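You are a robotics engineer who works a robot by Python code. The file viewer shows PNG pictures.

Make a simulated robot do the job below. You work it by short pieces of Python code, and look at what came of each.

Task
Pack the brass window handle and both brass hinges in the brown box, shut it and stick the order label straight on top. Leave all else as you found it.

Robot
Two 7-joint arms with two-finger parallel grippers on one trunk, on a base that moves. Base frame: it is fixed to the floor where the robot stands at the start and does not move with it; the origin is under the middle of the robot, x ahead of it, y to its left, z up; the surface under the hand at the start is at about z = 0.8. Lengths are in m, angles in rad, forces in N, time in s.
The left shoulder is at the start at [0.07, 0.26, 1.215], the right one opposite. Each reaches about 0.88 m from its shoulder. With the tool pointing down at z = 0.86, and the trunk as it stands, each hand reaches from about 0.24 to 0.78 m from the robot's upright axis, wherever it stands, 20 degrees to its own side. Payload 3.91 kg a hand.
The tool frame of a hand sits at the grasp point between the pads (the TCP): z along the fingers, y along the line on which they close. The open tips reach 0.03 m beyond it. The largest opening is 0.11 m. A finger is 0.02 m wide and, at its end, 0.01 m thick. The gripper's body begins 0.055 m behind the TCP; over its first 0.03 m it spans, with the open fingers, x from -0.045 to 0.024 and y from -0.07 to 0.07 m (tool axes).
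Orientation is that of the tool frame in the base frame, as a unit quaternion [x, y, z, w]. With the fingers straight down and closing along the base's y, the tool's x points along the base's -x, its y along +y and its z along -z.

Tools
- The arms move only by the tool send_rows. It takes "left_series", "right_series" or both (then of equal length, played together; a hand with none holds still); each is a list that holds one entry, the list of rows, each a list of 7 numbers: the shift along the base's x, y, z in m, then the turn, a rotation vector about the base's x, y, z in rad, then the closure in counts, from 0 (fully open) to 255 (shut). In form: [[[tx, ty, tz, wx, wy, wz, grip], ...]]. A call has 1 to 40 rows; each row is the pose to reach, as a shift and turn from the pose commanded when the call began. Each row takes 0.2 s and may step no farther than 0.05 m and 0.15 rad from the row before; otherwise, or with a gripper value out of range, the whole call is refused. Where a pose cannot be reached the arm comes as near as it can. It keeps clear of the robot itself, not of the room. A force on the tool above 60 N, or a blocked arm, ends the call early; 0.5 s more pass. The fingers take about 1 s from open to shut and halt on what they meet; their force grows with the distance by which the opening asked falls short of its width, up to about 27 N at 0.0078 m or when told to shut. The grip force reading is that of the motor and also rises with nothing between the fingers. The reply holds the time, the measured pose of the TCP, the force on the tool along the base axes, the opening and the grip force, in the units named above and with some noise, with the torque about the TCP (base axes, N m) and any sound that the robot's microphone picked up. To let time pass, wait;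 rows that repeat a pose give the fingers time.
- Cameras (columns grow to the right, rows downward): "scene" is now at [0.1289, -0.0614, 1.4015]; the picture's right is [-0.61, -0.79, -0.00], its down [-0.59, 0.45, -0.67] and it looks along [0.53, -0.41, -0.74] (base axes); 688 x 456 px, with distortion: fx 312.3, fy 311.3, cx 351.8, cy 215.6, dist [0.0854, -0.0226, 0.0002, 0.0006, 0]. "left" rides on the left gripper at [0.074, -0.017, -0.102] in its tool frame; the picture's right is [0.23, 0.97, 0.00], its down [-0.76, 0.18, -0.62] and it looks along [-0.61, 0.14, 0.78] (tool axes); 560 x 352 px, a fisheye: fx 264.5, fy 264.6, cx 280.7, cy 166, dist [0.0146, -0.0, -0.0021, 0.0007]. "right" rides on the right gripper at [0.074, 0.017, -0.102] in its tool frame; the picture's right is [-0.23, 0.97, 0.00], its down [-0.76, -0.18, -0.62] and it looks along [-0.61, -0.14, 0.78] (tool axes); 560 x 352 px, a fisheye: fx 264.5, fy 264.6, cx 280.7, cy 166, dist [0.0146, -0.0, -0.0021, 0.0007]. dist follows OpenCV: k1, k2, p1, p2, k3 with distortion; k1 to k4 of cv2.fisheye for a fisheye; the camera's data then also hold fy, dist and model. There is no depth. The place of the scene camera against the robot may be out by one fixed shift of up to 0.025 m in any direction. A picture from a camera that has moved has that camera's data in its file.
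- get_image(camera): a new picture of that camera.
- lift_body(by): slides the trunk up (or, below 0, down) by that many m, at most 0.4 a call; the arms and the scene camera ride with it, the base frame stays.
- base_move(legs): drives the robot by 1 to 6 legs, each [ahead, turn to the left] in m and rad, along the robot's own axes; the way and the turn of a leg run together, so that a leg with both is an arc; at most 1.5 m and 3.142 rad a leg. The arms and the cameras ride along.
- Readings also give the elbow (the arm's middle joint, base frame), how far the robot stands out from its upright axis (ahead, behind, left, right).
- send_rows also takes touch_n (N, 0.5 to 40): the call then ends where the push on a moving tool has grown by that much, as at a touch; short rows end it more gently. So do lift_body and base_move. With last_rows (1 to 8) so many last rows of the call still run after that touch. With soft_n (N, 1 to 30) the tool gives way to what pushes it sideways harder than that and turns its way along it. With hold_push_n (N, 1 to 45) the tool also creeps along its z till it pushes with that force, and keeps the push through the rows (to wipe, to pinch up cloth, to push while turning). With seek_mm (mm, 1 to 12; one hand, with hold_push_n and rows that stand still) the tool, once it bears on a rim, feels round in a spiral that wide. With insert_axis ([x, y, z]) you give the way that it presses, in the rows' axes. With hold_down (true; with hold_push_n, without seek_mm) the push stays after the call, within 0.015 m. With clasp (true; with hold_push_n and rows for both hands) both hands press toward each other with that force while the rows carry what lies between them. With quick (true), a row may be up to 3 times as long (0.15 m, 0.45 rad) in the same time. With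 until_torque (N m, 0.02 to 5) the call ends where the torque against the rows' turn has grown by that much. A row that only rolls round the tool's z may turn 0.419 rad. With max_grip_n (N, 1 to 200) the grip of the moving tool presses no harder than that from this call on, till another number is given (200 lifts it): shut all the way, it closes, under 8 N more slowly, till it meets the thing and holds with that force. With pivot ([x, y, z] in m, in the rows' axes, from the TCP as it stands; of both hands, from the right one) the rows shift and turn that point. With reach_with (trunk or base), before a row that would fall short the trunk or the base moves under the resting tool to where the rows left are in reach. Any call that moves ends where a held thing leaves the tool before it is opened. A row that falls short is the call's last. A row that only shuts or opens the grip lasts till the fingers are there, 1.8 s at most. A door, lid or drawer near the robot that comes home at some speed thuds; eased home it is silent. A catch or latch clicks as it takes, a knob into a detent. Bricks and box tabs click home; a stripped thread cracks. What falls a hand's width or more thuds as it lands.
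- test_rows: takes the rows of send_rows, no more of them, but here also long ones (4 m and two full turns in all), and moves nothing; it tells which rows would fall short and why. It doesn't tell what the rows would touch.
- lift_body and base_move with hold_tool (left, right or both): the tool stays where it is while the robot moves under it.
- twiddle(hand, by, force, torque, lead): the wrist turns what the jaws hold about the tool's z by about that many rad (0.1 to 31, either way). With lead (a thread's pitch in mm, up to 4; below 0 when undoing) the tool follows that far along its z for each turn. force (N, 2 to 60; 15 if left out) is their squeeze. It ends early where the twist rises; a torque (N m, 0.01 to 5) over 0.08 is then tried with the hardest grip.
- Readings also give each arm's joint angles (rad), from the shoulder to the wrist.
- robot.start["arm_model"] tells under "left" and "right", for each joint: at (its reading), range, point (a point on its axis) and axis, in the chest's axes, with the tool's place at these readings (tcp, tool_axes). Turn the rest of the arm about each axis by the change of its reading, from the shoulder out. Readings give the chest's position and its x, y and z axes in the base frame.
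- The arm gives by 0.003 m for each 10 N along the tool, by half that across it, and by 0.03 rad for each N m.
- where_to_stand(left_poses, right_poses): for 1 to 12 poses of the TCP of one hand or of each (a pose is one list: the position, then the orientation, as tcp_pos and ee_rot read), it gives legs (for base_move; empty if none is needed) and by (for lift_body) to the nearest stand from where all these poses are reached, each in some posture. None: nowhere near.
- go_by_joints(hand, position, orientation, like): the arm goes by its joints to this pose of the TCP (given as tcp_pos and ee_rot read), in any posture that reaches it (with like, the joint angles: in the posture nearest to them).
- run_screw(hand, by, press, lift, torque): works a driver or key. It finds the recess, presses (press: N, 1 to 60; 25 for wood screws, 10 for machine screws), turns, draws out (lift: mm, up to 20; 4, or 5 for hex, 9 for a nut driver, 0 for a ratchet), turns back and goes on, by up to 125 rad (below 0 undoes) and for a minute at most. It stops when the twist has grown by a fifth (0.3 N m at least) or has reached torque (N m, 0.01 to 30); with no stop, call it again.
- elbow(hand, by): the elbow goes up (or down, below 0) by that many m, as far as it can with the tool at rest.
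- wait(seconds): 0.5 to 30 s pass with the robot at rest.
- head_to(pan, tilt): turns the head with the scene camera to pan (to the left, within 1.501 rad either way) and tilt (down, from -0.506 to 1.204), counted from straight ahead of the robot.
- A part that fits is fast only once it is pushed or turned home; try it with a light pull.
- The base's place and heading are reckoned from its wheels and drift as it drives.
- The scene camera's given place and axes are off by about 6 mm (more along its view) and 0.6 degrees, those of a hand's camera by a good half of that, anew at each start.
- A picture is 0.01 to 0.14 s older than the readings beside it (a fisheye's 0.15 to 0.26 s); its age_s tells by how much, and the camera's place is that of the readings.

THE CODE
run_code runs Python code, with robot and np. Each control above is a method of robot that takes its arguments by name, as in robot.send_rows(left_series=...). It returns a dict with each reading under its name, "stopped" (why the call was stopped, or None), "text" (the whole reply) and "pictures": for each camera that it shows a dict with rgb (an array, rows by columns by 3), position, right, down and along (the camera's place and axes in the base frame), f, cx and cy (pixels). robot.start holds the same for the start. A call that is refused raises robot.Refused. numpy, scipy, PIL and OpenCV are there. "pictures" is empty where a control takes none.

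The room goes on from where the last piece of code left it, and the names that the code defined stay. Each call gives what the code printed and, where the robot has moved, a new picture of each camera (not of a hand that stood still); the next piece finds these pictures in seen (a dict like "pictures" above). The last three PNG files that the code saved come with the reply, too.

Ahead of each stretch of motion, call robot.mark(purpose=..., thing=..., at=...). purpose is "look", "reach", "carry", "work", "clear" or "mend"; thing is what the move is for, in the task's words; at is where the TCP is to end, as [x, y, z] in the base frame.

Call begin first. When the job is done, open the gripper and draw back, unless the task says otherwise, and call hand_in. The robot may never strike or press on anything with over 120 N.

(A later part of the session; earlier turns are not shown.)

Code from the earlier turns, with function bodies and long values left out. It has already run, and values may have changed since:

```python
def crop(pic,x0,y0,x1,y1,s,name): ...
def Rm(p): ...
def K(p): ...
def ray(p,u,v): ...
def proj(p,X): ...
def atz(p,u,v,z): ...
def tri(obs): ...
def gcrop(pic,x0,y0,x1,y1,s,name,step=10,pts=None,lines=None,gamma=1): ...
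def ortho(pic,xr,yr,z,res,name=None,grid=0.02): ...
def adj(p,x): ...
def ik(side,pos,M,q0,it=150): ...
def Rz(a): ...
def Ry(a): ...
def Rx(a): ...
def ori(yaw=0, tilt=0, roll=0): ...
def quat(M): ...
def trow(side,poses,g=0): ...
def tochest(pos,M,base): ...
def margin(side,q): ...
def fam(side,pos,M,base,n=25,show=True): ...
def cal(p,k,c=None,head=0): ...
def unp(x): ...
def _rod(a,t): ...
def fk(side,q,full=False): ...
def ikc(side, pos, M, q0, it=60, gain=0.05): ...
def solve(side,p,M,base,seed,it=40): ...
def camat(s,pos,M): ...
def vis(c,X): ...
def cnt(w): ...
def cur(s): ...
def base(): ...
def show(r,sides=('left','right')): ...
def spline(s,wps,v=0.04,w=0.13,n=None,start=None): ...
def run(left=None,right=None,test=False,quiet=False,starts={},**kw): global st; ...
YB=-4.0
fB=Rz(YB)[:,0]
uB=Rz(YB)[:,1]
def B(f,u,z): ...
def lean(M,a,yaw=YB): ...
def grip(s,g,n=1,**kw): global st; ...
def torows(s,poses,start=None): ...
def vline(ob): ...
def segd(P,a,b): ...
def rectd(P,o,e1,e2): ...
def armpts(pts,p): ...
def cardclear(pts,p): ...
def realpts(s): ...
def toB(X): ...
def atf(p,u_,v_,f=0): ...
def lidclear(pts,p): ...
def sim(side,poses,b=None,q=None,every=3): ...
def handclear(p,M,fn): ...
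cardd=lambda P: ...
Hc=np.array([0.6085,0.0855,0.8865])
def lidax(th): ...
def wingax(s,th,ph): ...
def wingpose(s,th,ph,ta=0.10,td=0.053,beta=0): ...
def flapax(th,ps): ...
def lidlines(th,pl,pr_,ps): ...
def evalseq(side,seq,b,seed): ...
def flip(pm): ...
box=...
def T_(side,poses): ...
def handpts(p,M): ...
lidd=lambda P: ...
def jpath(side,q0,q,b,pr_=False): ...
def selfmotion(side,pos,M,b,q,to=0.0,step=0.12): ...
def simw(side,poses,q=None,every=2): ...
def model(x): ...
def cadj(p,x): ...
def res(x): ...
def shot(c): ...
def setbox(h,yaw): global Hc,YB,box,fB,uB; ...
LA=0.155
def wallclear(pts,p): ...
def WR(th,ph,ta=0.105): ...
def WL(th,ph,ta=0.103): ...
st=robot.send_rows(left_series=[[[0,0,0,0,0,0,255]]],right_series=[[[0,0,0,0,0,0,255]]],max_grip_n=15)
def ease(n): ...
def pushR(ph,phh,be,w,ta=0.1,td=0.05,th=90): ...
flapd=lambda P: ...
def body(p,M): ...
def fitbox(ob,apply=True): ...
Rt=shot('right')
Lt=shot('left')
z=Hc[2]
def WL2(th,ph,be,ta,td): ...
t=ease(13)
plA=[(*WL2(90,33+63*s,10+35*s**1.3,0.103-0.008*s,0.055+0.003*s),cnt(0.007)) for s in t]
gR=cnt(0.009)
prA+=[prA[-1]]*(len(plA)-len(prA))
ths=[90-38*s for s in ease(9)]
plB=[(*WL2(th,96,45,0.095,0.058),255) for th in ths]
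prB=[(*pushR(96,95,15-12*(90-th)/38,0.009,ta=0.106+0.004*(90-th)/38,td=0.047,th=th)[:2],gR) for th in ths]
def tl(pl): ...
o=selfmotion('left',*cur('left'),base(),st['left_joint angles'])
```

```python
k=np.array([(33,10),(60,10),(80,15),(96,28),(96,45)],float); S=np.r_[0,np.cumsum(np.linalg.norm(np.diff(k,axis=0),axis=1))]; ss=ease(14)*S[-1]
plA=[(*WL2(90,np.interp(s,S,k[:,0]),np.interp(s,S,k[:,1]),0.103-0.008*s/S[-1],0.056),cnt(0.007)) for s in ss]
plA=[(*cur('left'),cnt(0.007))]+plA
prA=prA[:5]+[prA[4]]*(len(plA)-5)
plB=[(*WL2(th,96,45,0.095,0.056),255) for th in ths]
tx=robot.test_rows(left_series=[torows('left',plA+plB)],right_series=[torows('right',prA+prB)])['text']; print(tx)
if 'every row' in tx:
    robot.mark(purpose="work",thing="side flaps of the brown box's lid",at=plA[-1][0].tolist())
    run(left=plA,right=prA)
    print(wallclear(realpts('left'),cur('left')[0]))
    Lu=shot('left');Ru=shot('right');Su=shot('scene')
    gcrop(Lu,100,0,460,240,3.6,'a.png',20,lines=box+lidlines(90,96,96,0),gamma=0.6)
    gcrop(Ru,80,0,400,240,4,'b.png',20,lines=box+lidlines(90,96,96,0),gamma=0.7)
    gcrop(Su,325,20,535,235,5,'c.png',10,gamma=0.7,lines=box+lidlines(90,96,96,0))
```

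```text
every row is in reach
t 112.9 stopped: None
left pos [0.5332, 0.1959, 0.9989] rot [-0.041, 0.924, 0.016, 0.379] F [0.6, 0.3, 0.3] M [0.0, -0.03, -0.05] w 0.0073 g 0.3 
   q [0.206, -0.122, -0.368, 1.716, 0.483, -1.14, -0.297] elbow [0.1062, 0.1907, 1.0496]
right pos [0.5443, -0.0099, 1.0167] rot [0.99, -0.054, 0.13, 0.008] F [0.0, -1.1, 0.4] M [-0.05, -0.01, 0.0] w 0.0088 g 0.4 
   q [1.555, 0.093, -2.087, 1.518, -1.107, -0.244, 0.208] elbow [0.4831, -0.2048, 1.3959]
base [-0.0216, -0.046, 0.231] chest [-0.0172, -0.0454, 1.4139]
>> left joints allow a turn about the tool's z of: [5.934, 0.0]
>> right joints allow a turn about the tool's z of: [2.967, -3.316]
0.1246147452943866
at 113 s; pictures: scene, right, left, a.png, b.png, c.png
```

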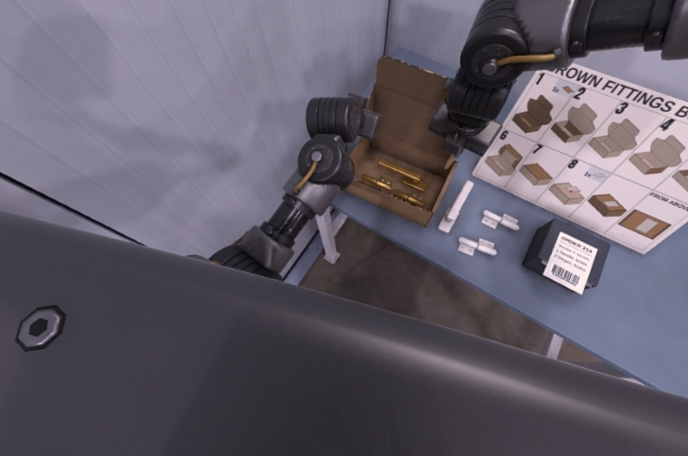

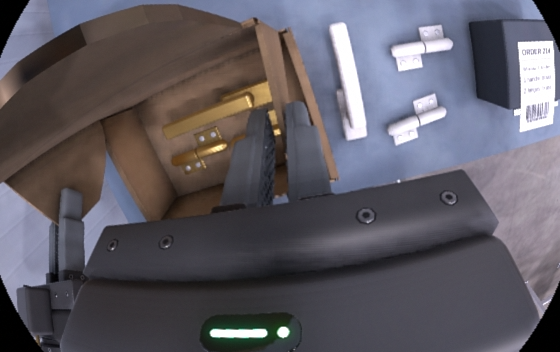

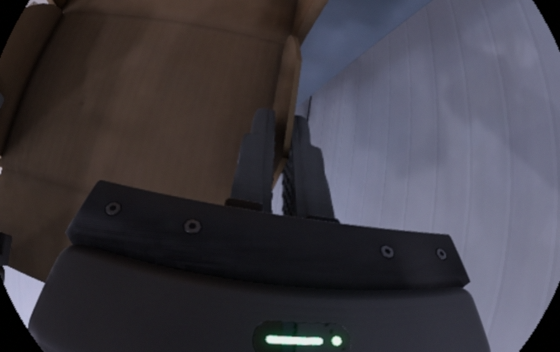

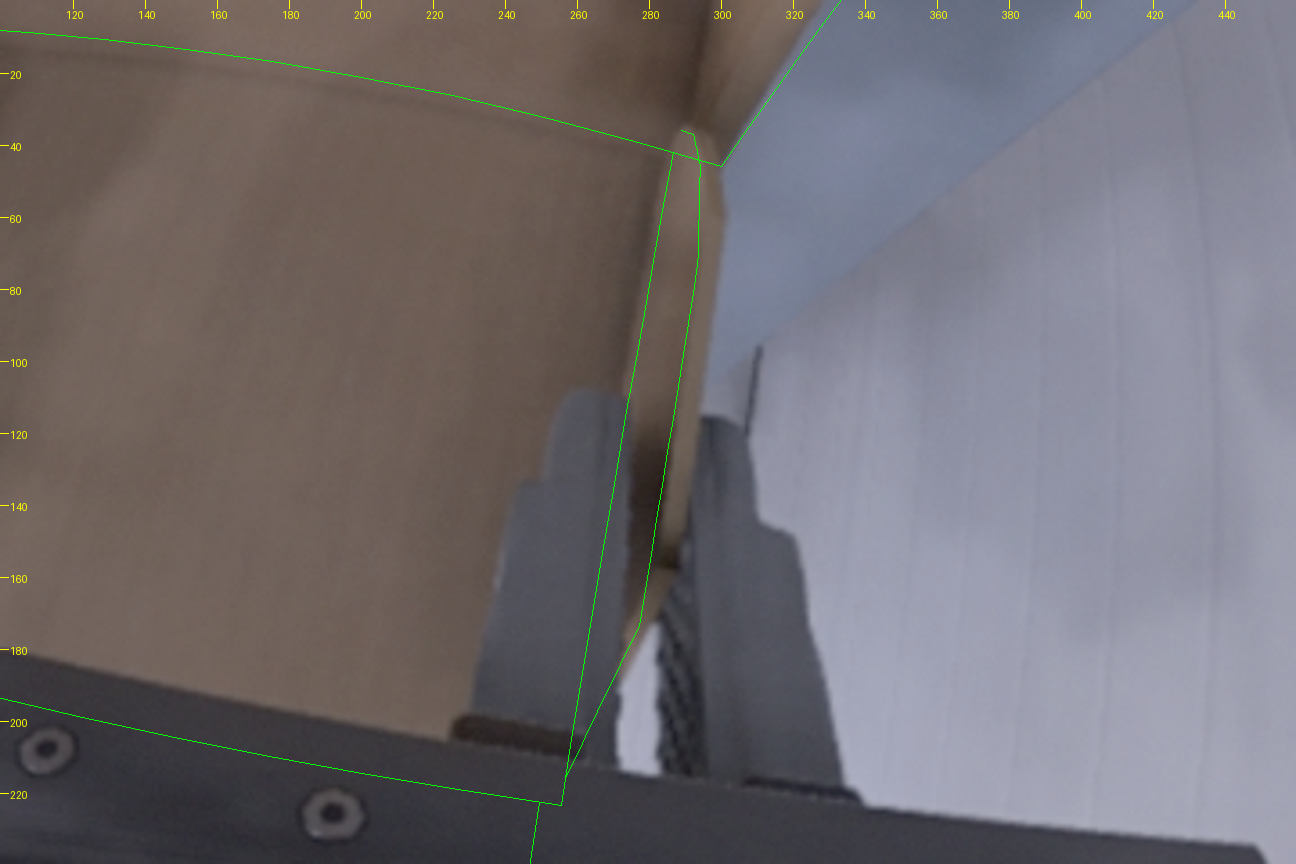

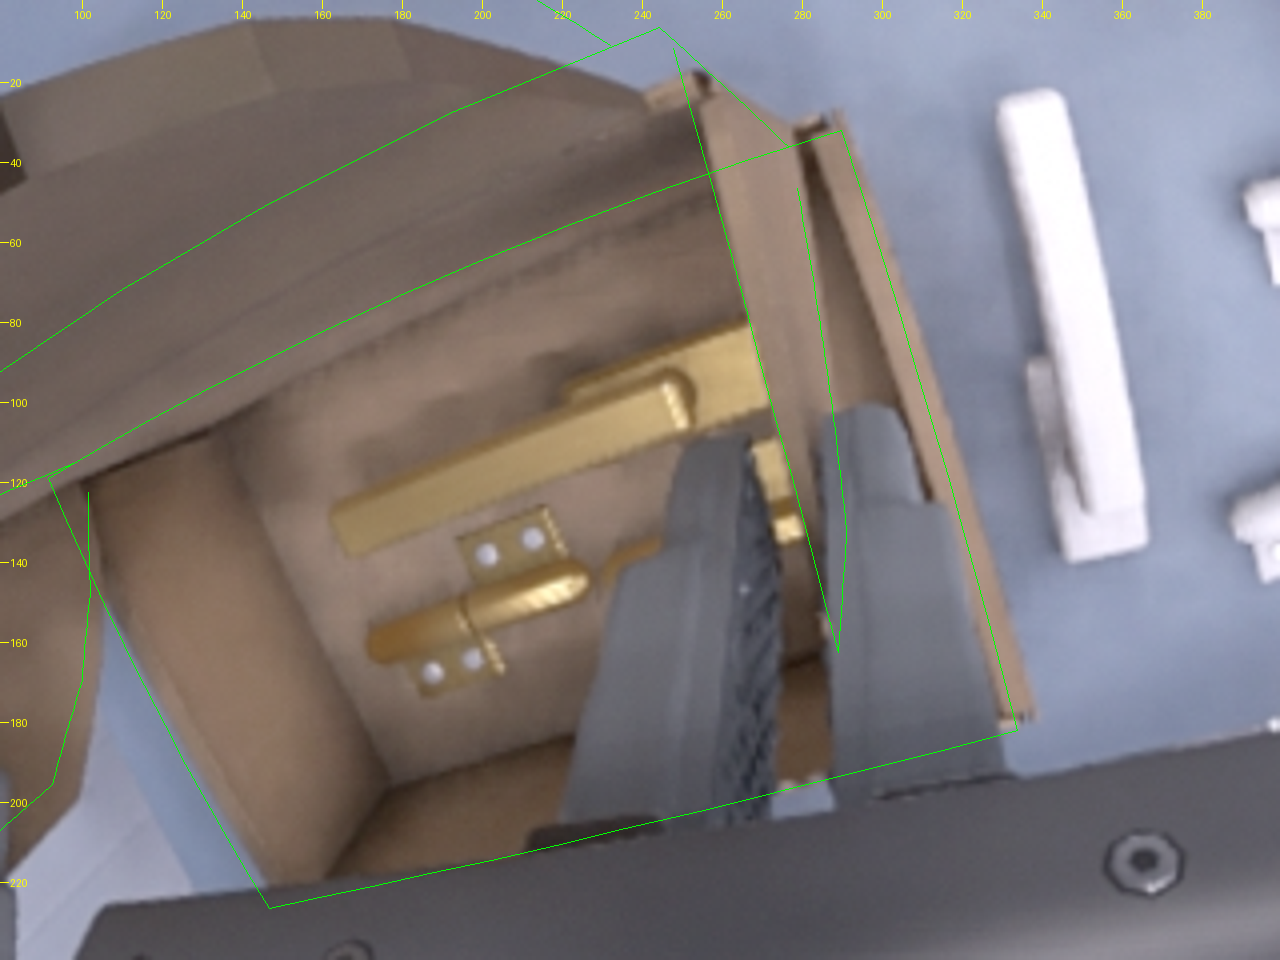

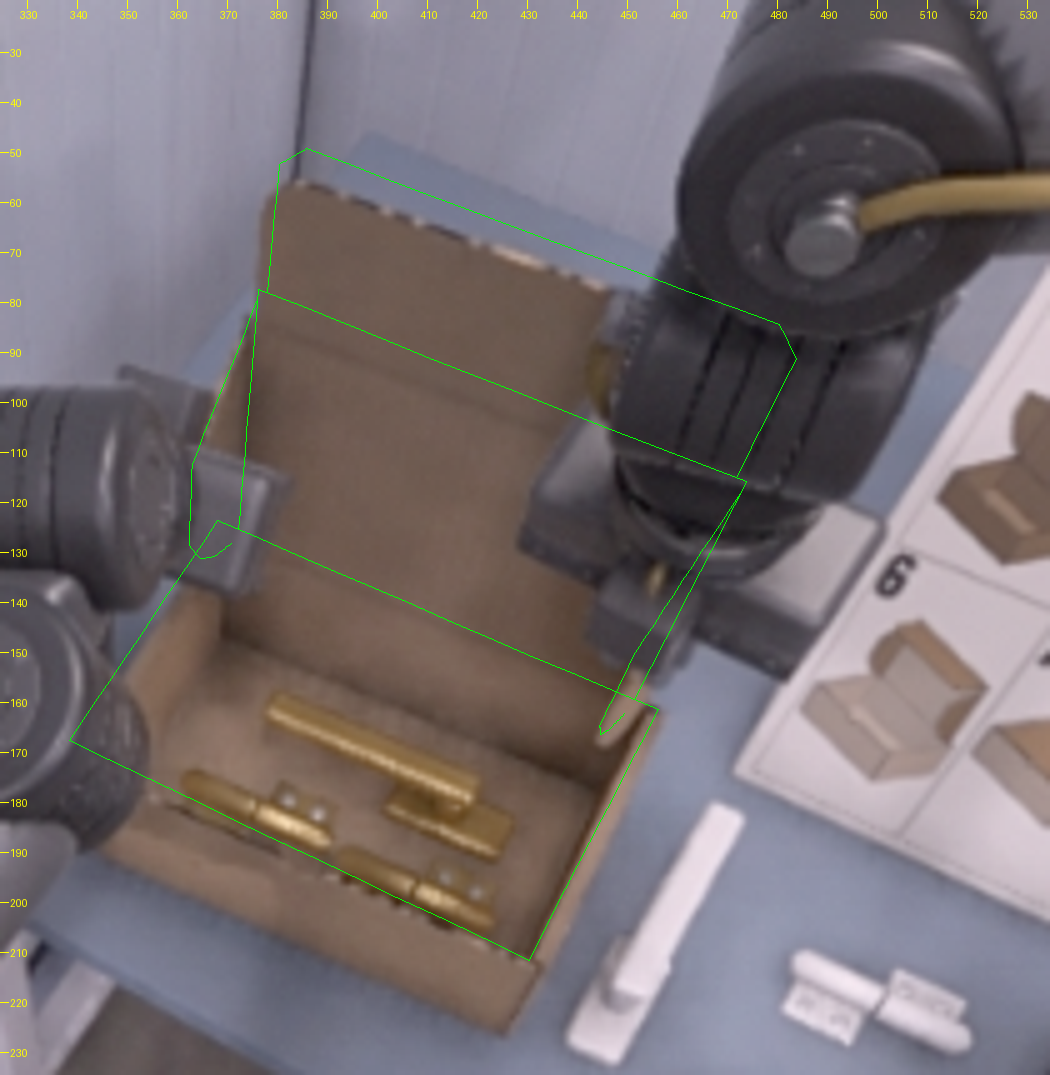

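```python
fitbox([(Ru,'BRt',(289.5,28.5)),(Ru,'FRt',(337.5,180)),(Ru,'BLi',(99,121))])
for th in (88,86,84,82):
    a,n=lidax(th); print(th,proj(Ru,Hc-0.1135*uB+0.155*a),proj(Su,[Hc+0.228*a,Hc+0.228*a+0.095*uB]))
gcrop(Lu,100,0,460,240,3.6,'a.png',20,lines=box+lidlines(85,92,96,0),gamma=0.6)
gcrop(Ru,0,0,400,280,3.3,'b.png',20,lines=box+lidlines(85,92,96,0),gamma=0.7)
gcrop(Su,325,20,535,235,5,'c.png',10,gamma=0.7,lines=box+lidlines(85,92,96,0))
for s in ('left','right'):
    p,M=cur(s); print(s,toB(p+0.03*M[:,2]))
```

```text
box [0.6071 0.0928 0.5813] res [-0.2  0.3  0.3 -0.2 -0.1 -0.2]
88 [[255.4165  14.5143]] [[429.5597  70.0728]
 [383.7897  53.687 ]]
86 [[260.8274  28.6646]] [[427.8395  73.1133]
 [381.9757  56.577 ]]
84 [[266.264   42.9285]] [[426.0799  76.2887]
 [380.1429  59.6046]]
82 [[271.6535  57.1154]] [[424.2852  79.5917]
 [378.2959  62.7629]]
left [-0.0519  0.1055  0.0945]
right [-0.0562 -0.103   0.1047]
at 113 s; pictures: a.png, b.png, c.png
```

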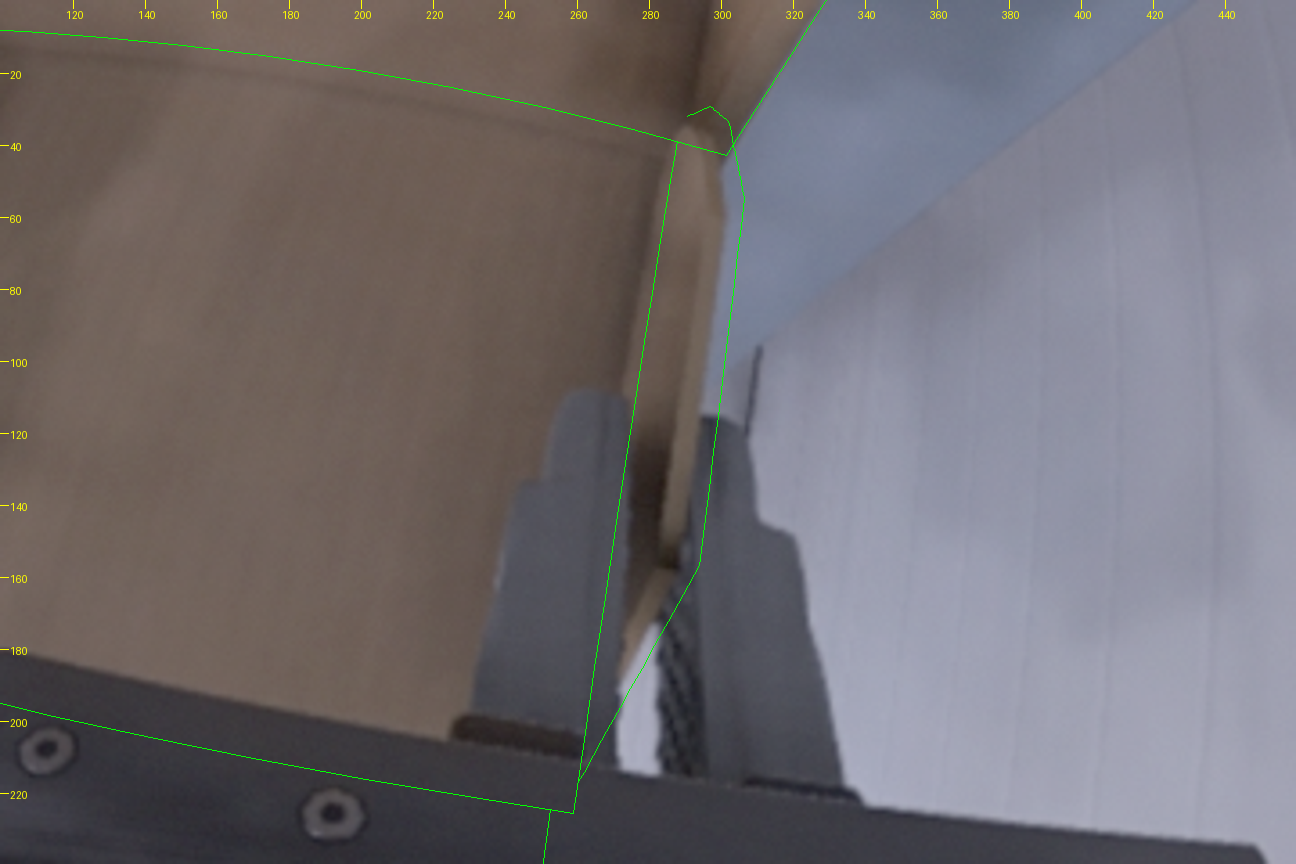

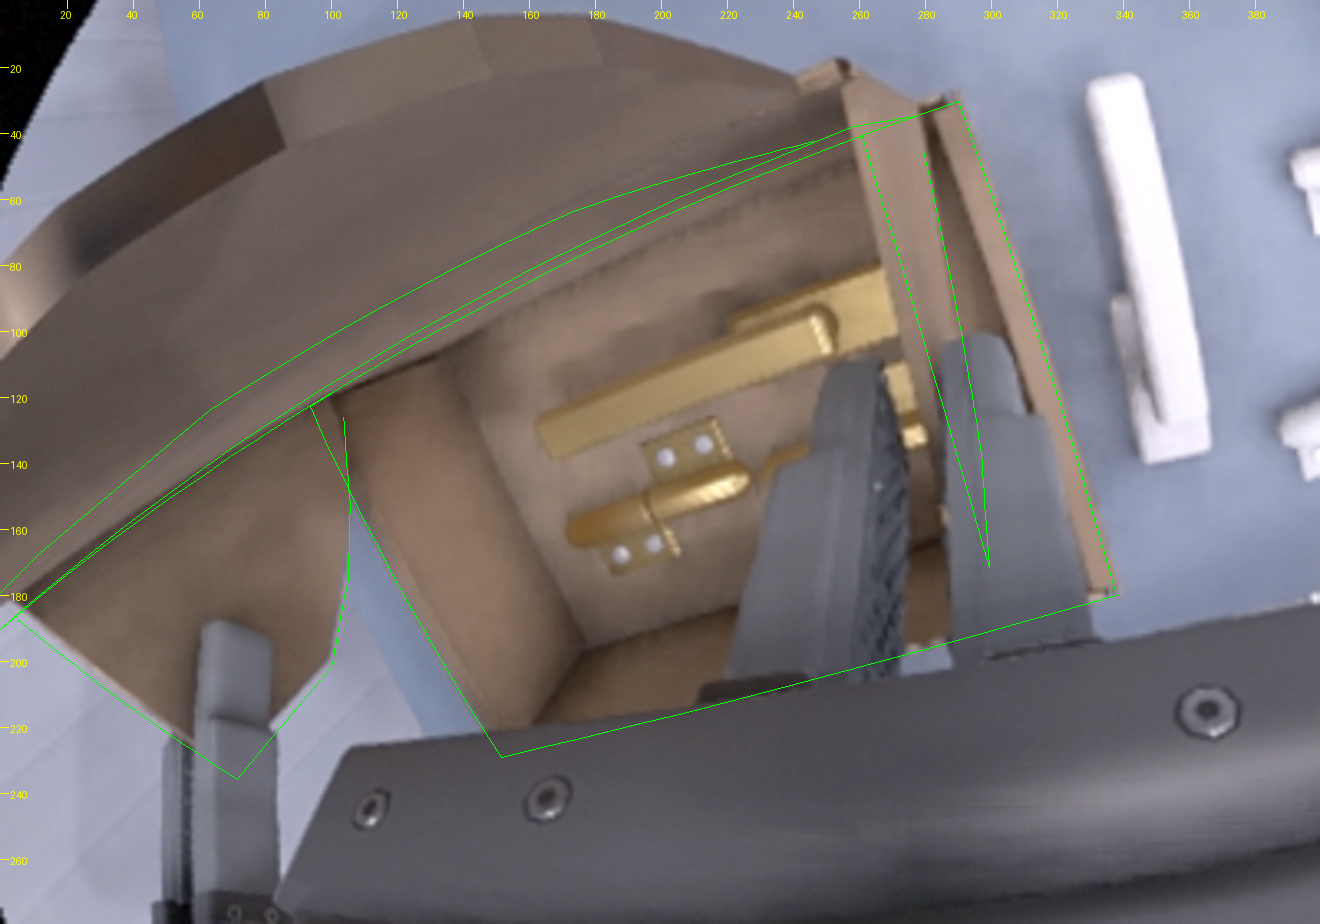

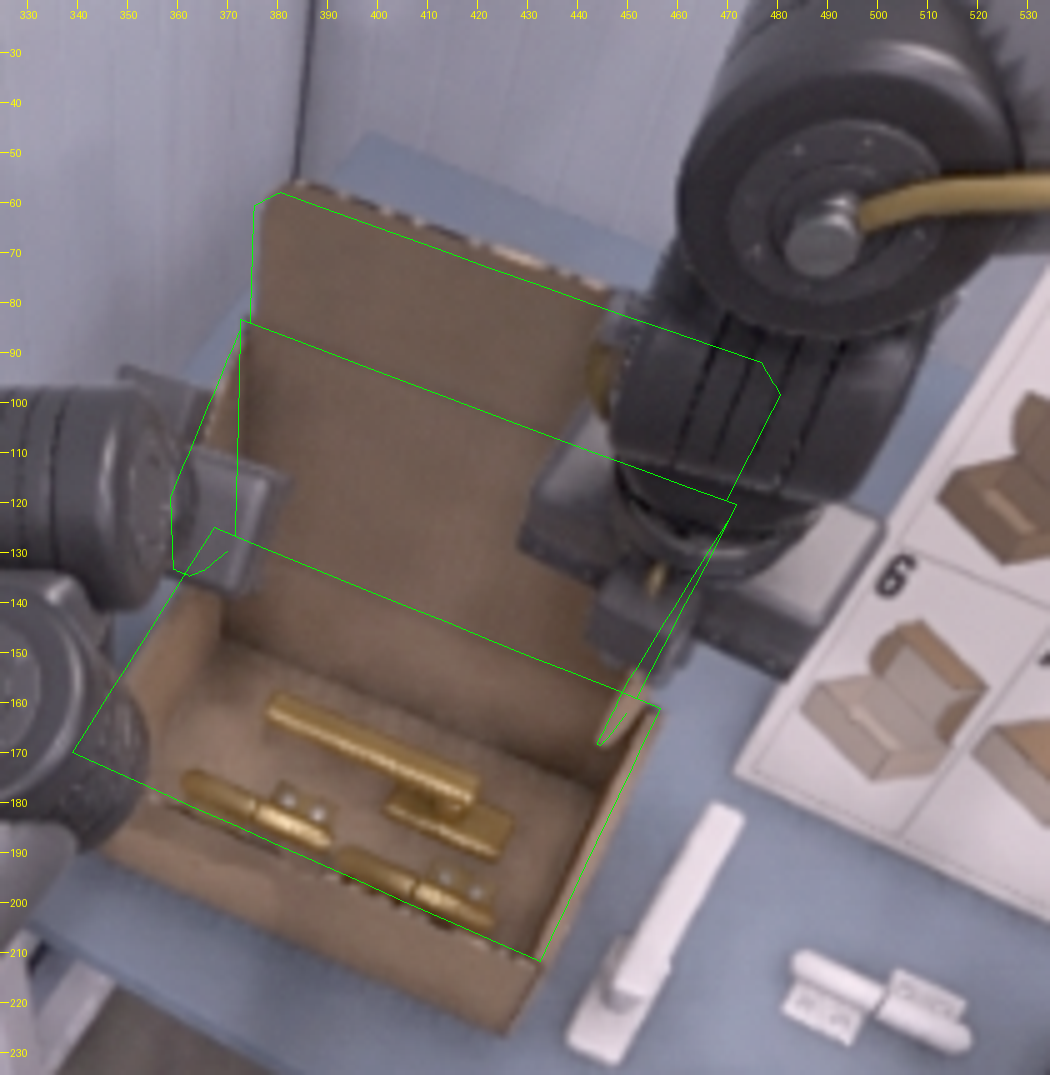

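```python
TH0=87.0
def WL3(th): return WL2(th,95.5,48,0.088,0.055)
def WR3(th):
    s=(TH0-th)/(TH0-48); return pushR(97,95,14-13*s,0.009,ta=0.109+0.005*s,td=0.046,th=th)[:2]
ths=[TH0-(TH0-48)*s for s in ease(12)]
pl0=spline('left',[WL3(TH0)],v=0.01); pr0=spline('right',[WR3(TH0)],n=len(pl0))
plB=[(*WL3(th),255) for th in ths]; prB=[(*WR3(th),gR) for th in ths]
tx=robot.test_rows(left_series=[torows('left',pl0+plB)],right_series=[torows('right',pr0+prB)])['text']; print(tx)
for th,(p,M) in [(87,cur('right'))]+[(th,WR3(th)) for th in (87,68,48)]:
    a,n=lidax(th); c=p+M@[0.074,0.017,-0.102]-Hc; print(th,'cam a,d,u',round(c@a,3),round(c@n,3),round(c@uB,3))
if 'every row' in tx:
    run(left=pl0,right=pr0,quiet=True)
    grip('left',255,max_grip_n=22)
    Rv=shot('right'); gcrop(Rv,0,0,400,280,3.3,'b.png',20,lines=box+lidlines(87,95,97,0),gamma=0.7)
```

```text
every row is in reach
87 cam a,d,u 0.252 0.008 -0.124
87 cam a,d,u 0.253 0.017 -0.122
68 cam a,d,u 0.251 0.001 -0.124
48 cam a,d,u 0.247 -0.015 -0.125
t 115.0 stopped: None
left pos [0.5231, 0.1963, 0.9876] rot [-0.046, 0.9, 0.018, 0.432] F [-0.4, 0.2, 1.3] M [0.04, 0.0, -0.1] w 0.0025 g 26.9 
   q [0.113, -0.131, -0.325, 1.731, 0.372, -0.951, -0.237] elbow [0.0735, 0.1827, 1.0442]
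base [-0.0216, -0.046, 0.231] chest [-0.0171, -0.0459, 1.4139]
>> left_mean force: [0.0, 0.34, 0.47]
>> right_mean force: [0.3, -0.5, -0.08]
>> left joints allow a turn about the tool's z of: [5.934, 0.0]
at 115 s; pictures: scene, right, left, b.png
```

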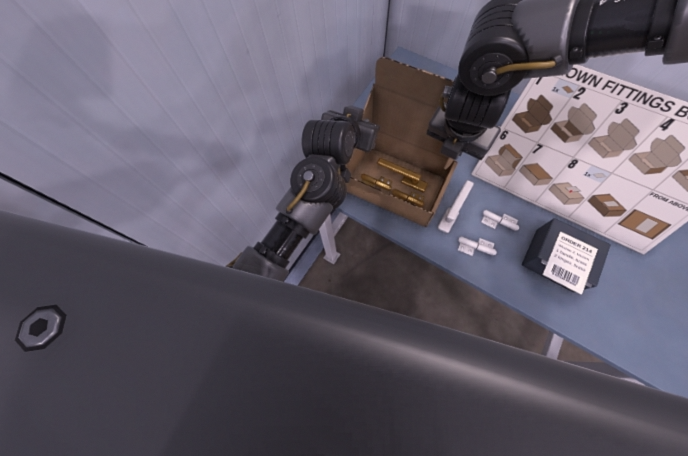

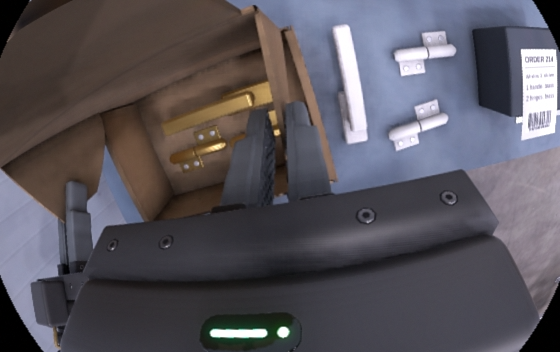

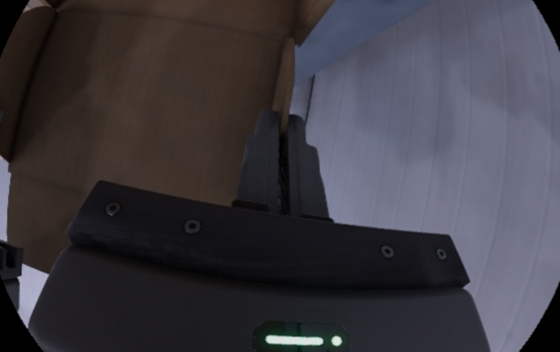

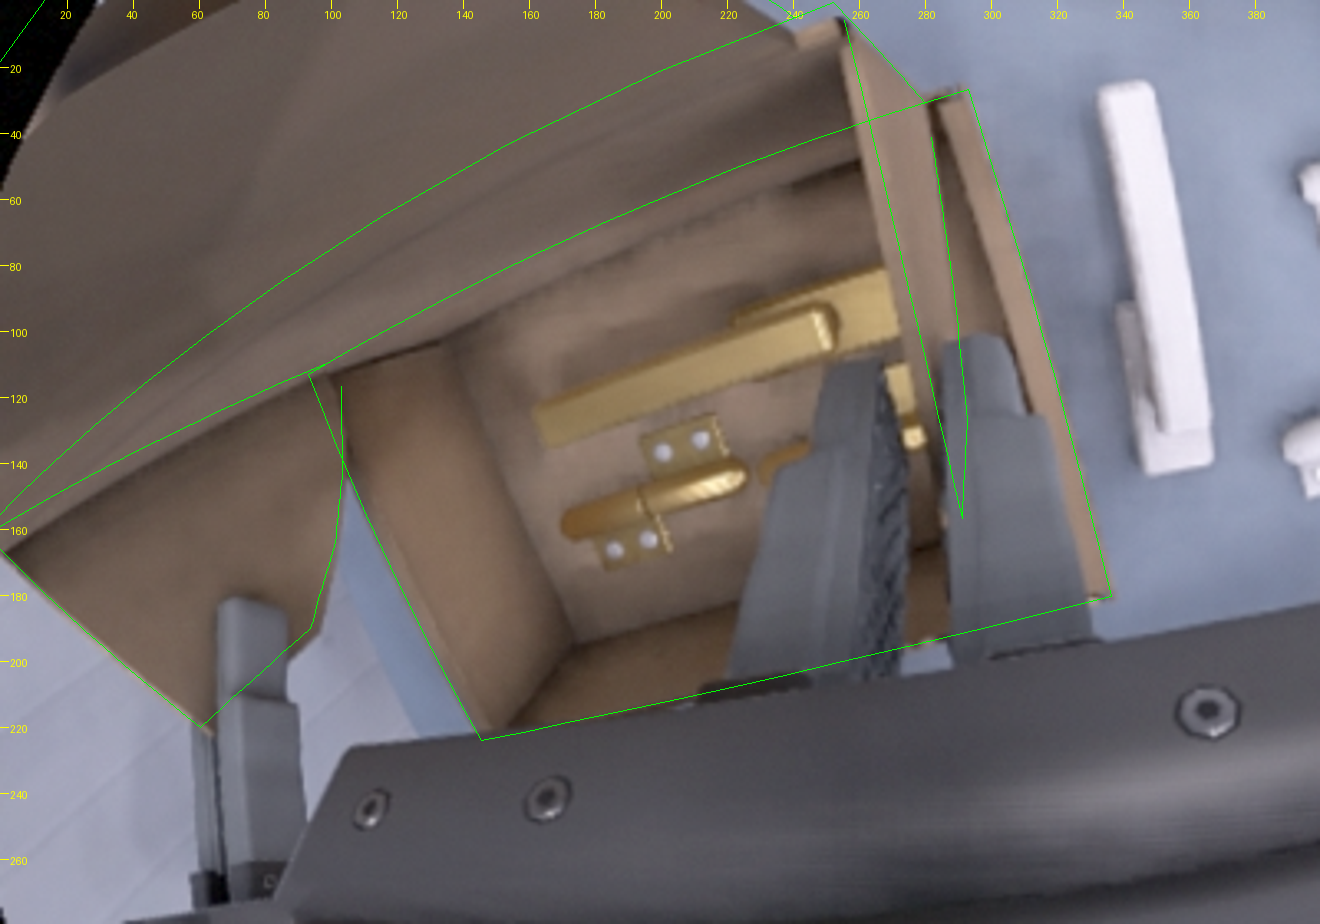

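```python
robot.mark(purpose="work",thing="lid of the brown box",at=plB[-1][0].tolist())
run(left=plB,right=prB,touch_n=10)
Lw=shot('left');Rw=shot('right');Sw=shot('scene')
gcrop(Lw,0,0,460,240,2.9,'a.png',20,lines=box+lidlines(48,95,97,0),gamma=0.55)
gcrop(Rw,0,0,400,280,3.3,'b.png',20,lines=box+lidlines(48,95,97,0),gamma=0.7)
gcrop(Sw,315,70,525,245,6,'c.png',10,gamma=0.7,lines=box+lidlines(48,95,97,0))
```

```text
t 119.3 stopped: None
left pos [0.4751, 0.1971, 0.9128] rot [-0.051, 0.703, 0.008, 0.709] F [-0.1, 0.5, 3.3] M [0.22, -0.26, 0.04] w 0.0024 g 27.1 
   q [-0.066, -0.054, -0.302, 1.314, 0.161, 0.318, 0.038] elbow [0.0011, 0.1968, 1.0327]
right pos [0.4706, -0.0103, 0.9532] rot [0.929, -0.032, 0.367, -0.017] F [0.3, -0.9, -0.6] M [0.01, -0.02, -0.04] w 0.0087 g 0.0 
   q [1.342, -0.178, -2.339, 1.677, -1.415, -0.913, 0.901] elbow [0.4347, -0.1159, 1.3088]
base [-0.0216, -0.046, 0.231] chest [-0.0182, -0.0456, 1.412]
>> left joints allow a turn about the tool's z of: [4.014, -0.873]
>> right joints allow a turn about the tool's z of: [2.094, -4.014]
at 119 s; pictures: scene, right, left, a.png, b.png, c.png
```

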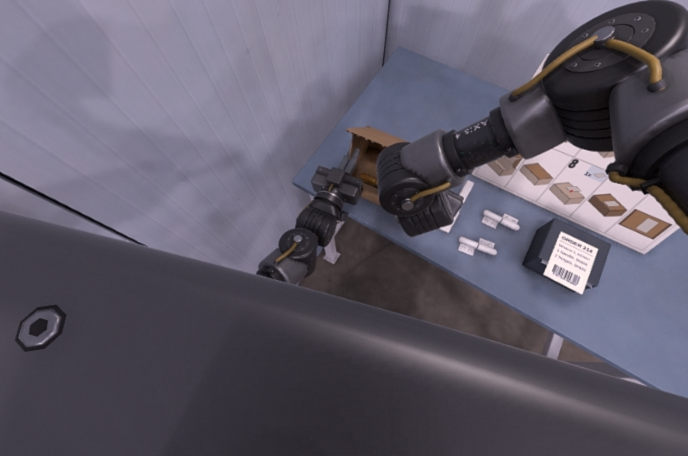

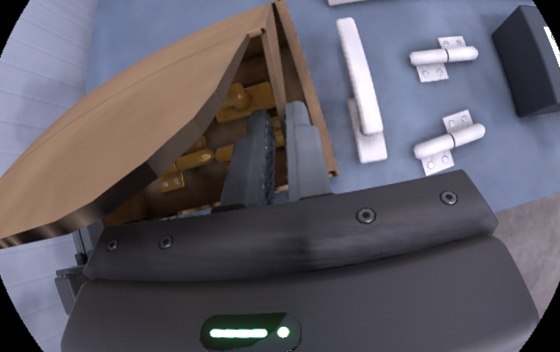

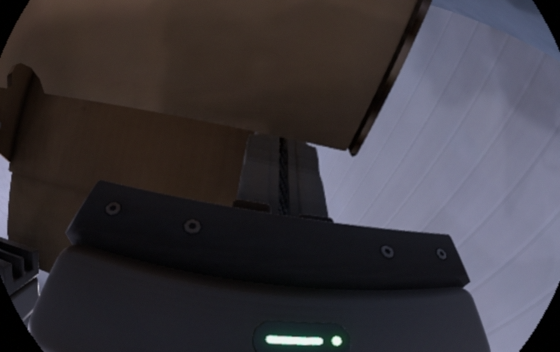

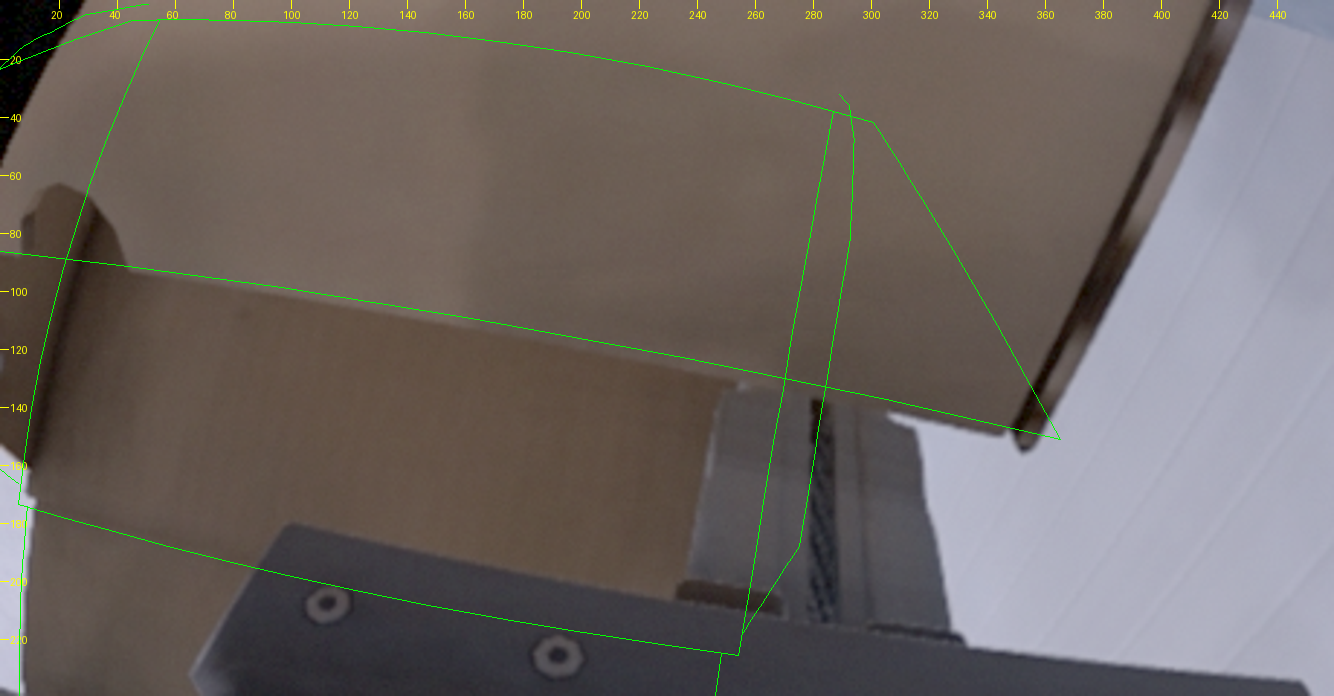

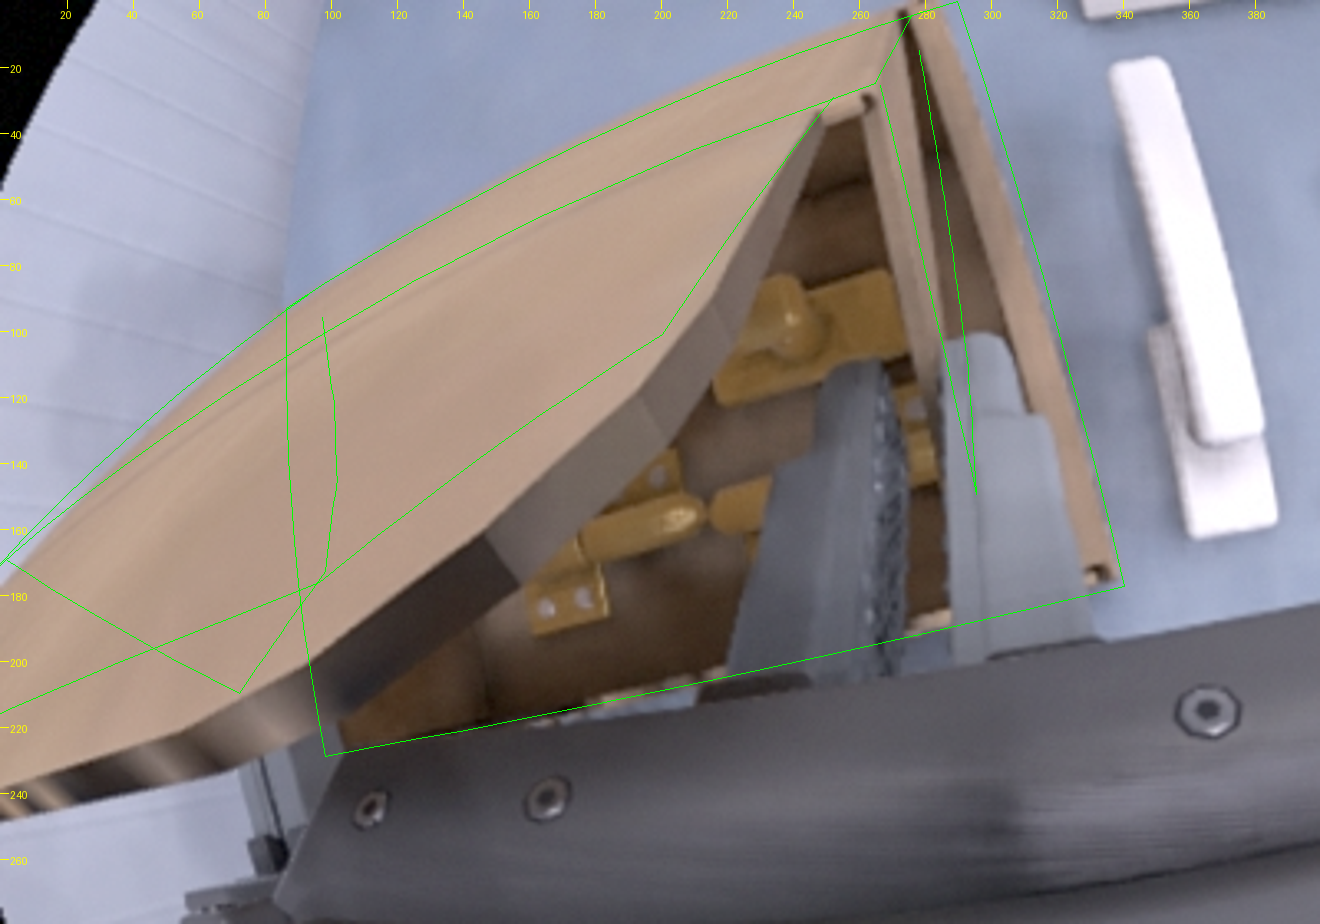

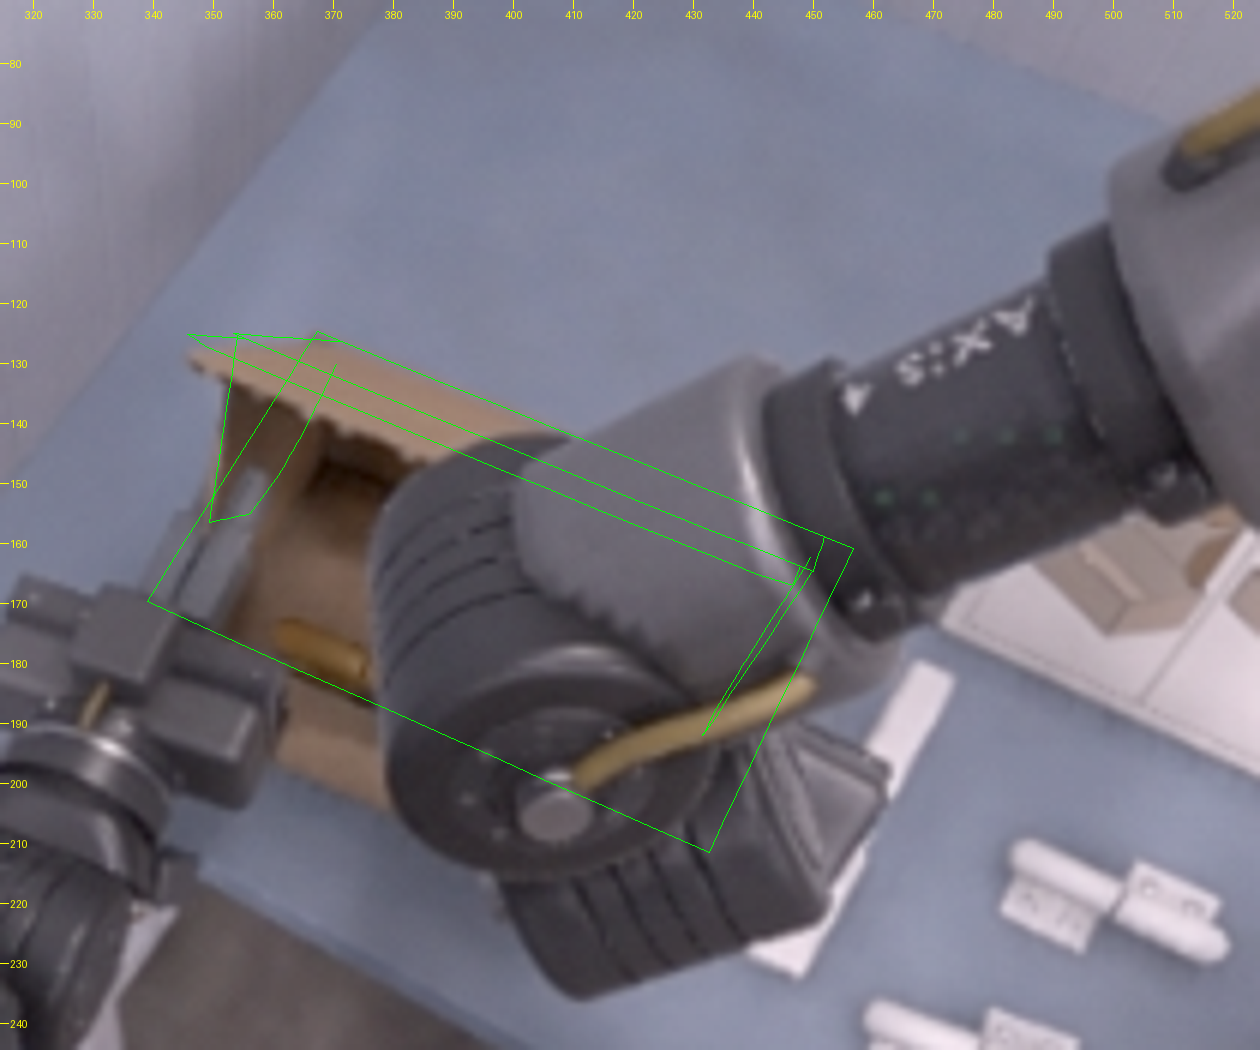

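```python
fitbox([(Rw,'BRt',(283.5,-1)),(Rw,'FRt',(337.5,176)),(Lw,'FLt',(355,154))],False)
print(toB(atz(Rw,337.5,176,Hc[2])),toB(atz(Rw,286,8,Hc[2])))
for th in (48,46,44): a,n=lidax(th); print(th,proj(Rw,Hc-0.113*uB+0.155*a))
def crease(th): return Hc+LA*lidax(th)[0]
def Mv(tilt): return lean(ori(90+YB),tilt,YB)
def flappush(th,ps,w,tilt,r=0.047,u0=-0.025):
    g,nr=flapax(th,ps); M=Mv(tilt); P=crease(th)+u0*uB+g*r-0.0015*nr
    ys=np.sign(M[:,1]@(-fB))
    k=np.clip((-(g@M[:,2]))/0.25*0.5+0.5,0,1)   # 1: outer tip edge bears, 0: inner edge
    return P-M@[0,ys*(w/2+0.008*k),0.03],M,cnt(w)
def fingers(p,M,w): return np.array([[x,s*(w/2+t),z] for x in (-0.01,0.01) for s in (-1,1) for t,z in ((0,0.03),(0.01,0.03),(0,0),(0.02,0),(0,-0.05),(0.02,-0.05))])@M.T+p
def liddist(P,th,ps=0):
    a,n=lidax(th); g,_=flapax(th,ps)
    return np.minimum(rectd(P,Hc-0.113*uB,0.226*uB,LA*a),rectd(P,crease(th)-0.107*uB,0.214*uB,0.073*g))
TH1=46.5
p,M=cur('right'); a,n=lidax(TH1)
f0=flappush(TH1,0,0.08,0)
pr=spline('right',[(p+0.012*a-0.002*uB,M,cnt(0.022)),(p+0.036*a-0.008*uB,lean(M,-4,YB),cnt(0.022)),(p+0.065*a-0.07*uB+0.005*fB,lean(M,-16,YB),cnt(0.03)),(B(-0.14,-0.17,1.1),Rz(-35)@lean(M,-32,YB),cnt(0.06)),(f0[0]+[0,-0.05,0.05],Mv(2),cnt(0.08)),(f0[0]+[0,0,0.012],f0[1],cnt(0.08))],v=0.03,w=0.14)
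print([round(liddist(np.r_[handpts(p,M)[:20],handpts(p,M)[24:],fingers(p,M,0.11*(1-g/255))],TH1).min(),3) for p,M,g in pr])
fold=[flappush(TH1,106*s,0.08,6*s) for s in ease(13)]
print(len(pr),robot.test_rows(right_series=[torows('right',pr+fold)])['text'])
print([round(liddist(fingers(p,M,0.08),TH1,ps).min(),4) for (p,M,g),ps in zip(fold,106*ease(13))])
```

```text
box [0.6076 0.0934 1.7212] res [ 4.2 -2.2  5.2 -3.5  5.7 -0.8]
[-0.1556 -0.1223  0.    ] [-0.0077 -0.1188  0.    ]
48 [[268.9543  23.5131]]
46 [[274.0115  38.0948]]
44 [[278.8899  52.2465]]
[np.float64(0.013), np.float64(0.019), np.float64(0.022), np.float64(0.023), np.float64(0.027), np.float64(0.029), np.float64(0.022), np.float64(0.034), np.float64(0.045), np.float64(0.055), np.float64(0.061), np.float64(0.066), np.float64(0.053), np.float64(0.04), np.float64(0.032), np.float64(0.034), np.float64(0.035), np.float64(0.026), np.float64(0.015), np.float64(0.008)]
20 every row is in reach
[np.float64(0.0002), np.float64(0.0004), np.float64(0.0007), np.float64(0.0009), np.float64(0.001), np.float64(0.0015), np.float64(0.0013), np.float64(0.0015), np.float64(0.0015), np.float64(0.0015), np.float64(0.0015), np.float64(0.0015), np.float64(0.0015)]
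at 119 s; pictures: scene
```

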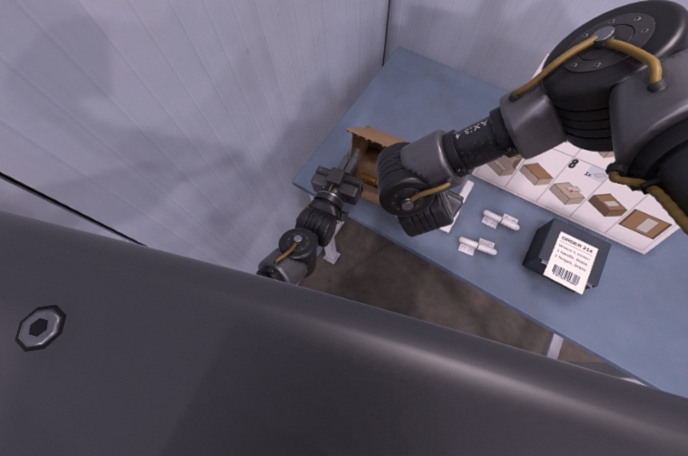

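```python
robot.mark(purpose="reach",thing="front flap of the brown box's lid",at=f0[0].tolist())
run(right=pr)
print('left',st['left_ft_force'],st['left_moment'])
Rx=shot('right');Sx=shot('scene')
gcrop(Rx,100,0,480,240,3.4,'b.png',20,lines=box+lidlines(TH1,95,91,0),gamma=0.7)
gcrop(Sx,315,70,525,245,6,'c.png',10,gamma=0.7,lines=box+lidlines(TH1,95,91,0))
```

```text
t 124.2 stopped: None
right pos [0.5177, 0.0669, 1.072] rot [0.708, -0.706, 0.0, 0.002] F [-0.7, 0.7, -0.1] M [0.01, 0.02, 0.02] w 0.0794 g 0.1 
   q [1.635, -0.059, -2.005, 1.295, -1.166, 0.182, 1.606] elbow [0.4657, -0.1483, 1.4205]
base [-0.0216, -0.046, 0.231] chest [-0.0183, -0.0462, 1.4109]
>> right joints allow a turn about the tool's z of: [1.571, -4.887]
left [-0.3, 0.5, 2.8] [0.16, -0.21, 0.01]
at 124 s; pictures: scene, right, b.png, c.png
```

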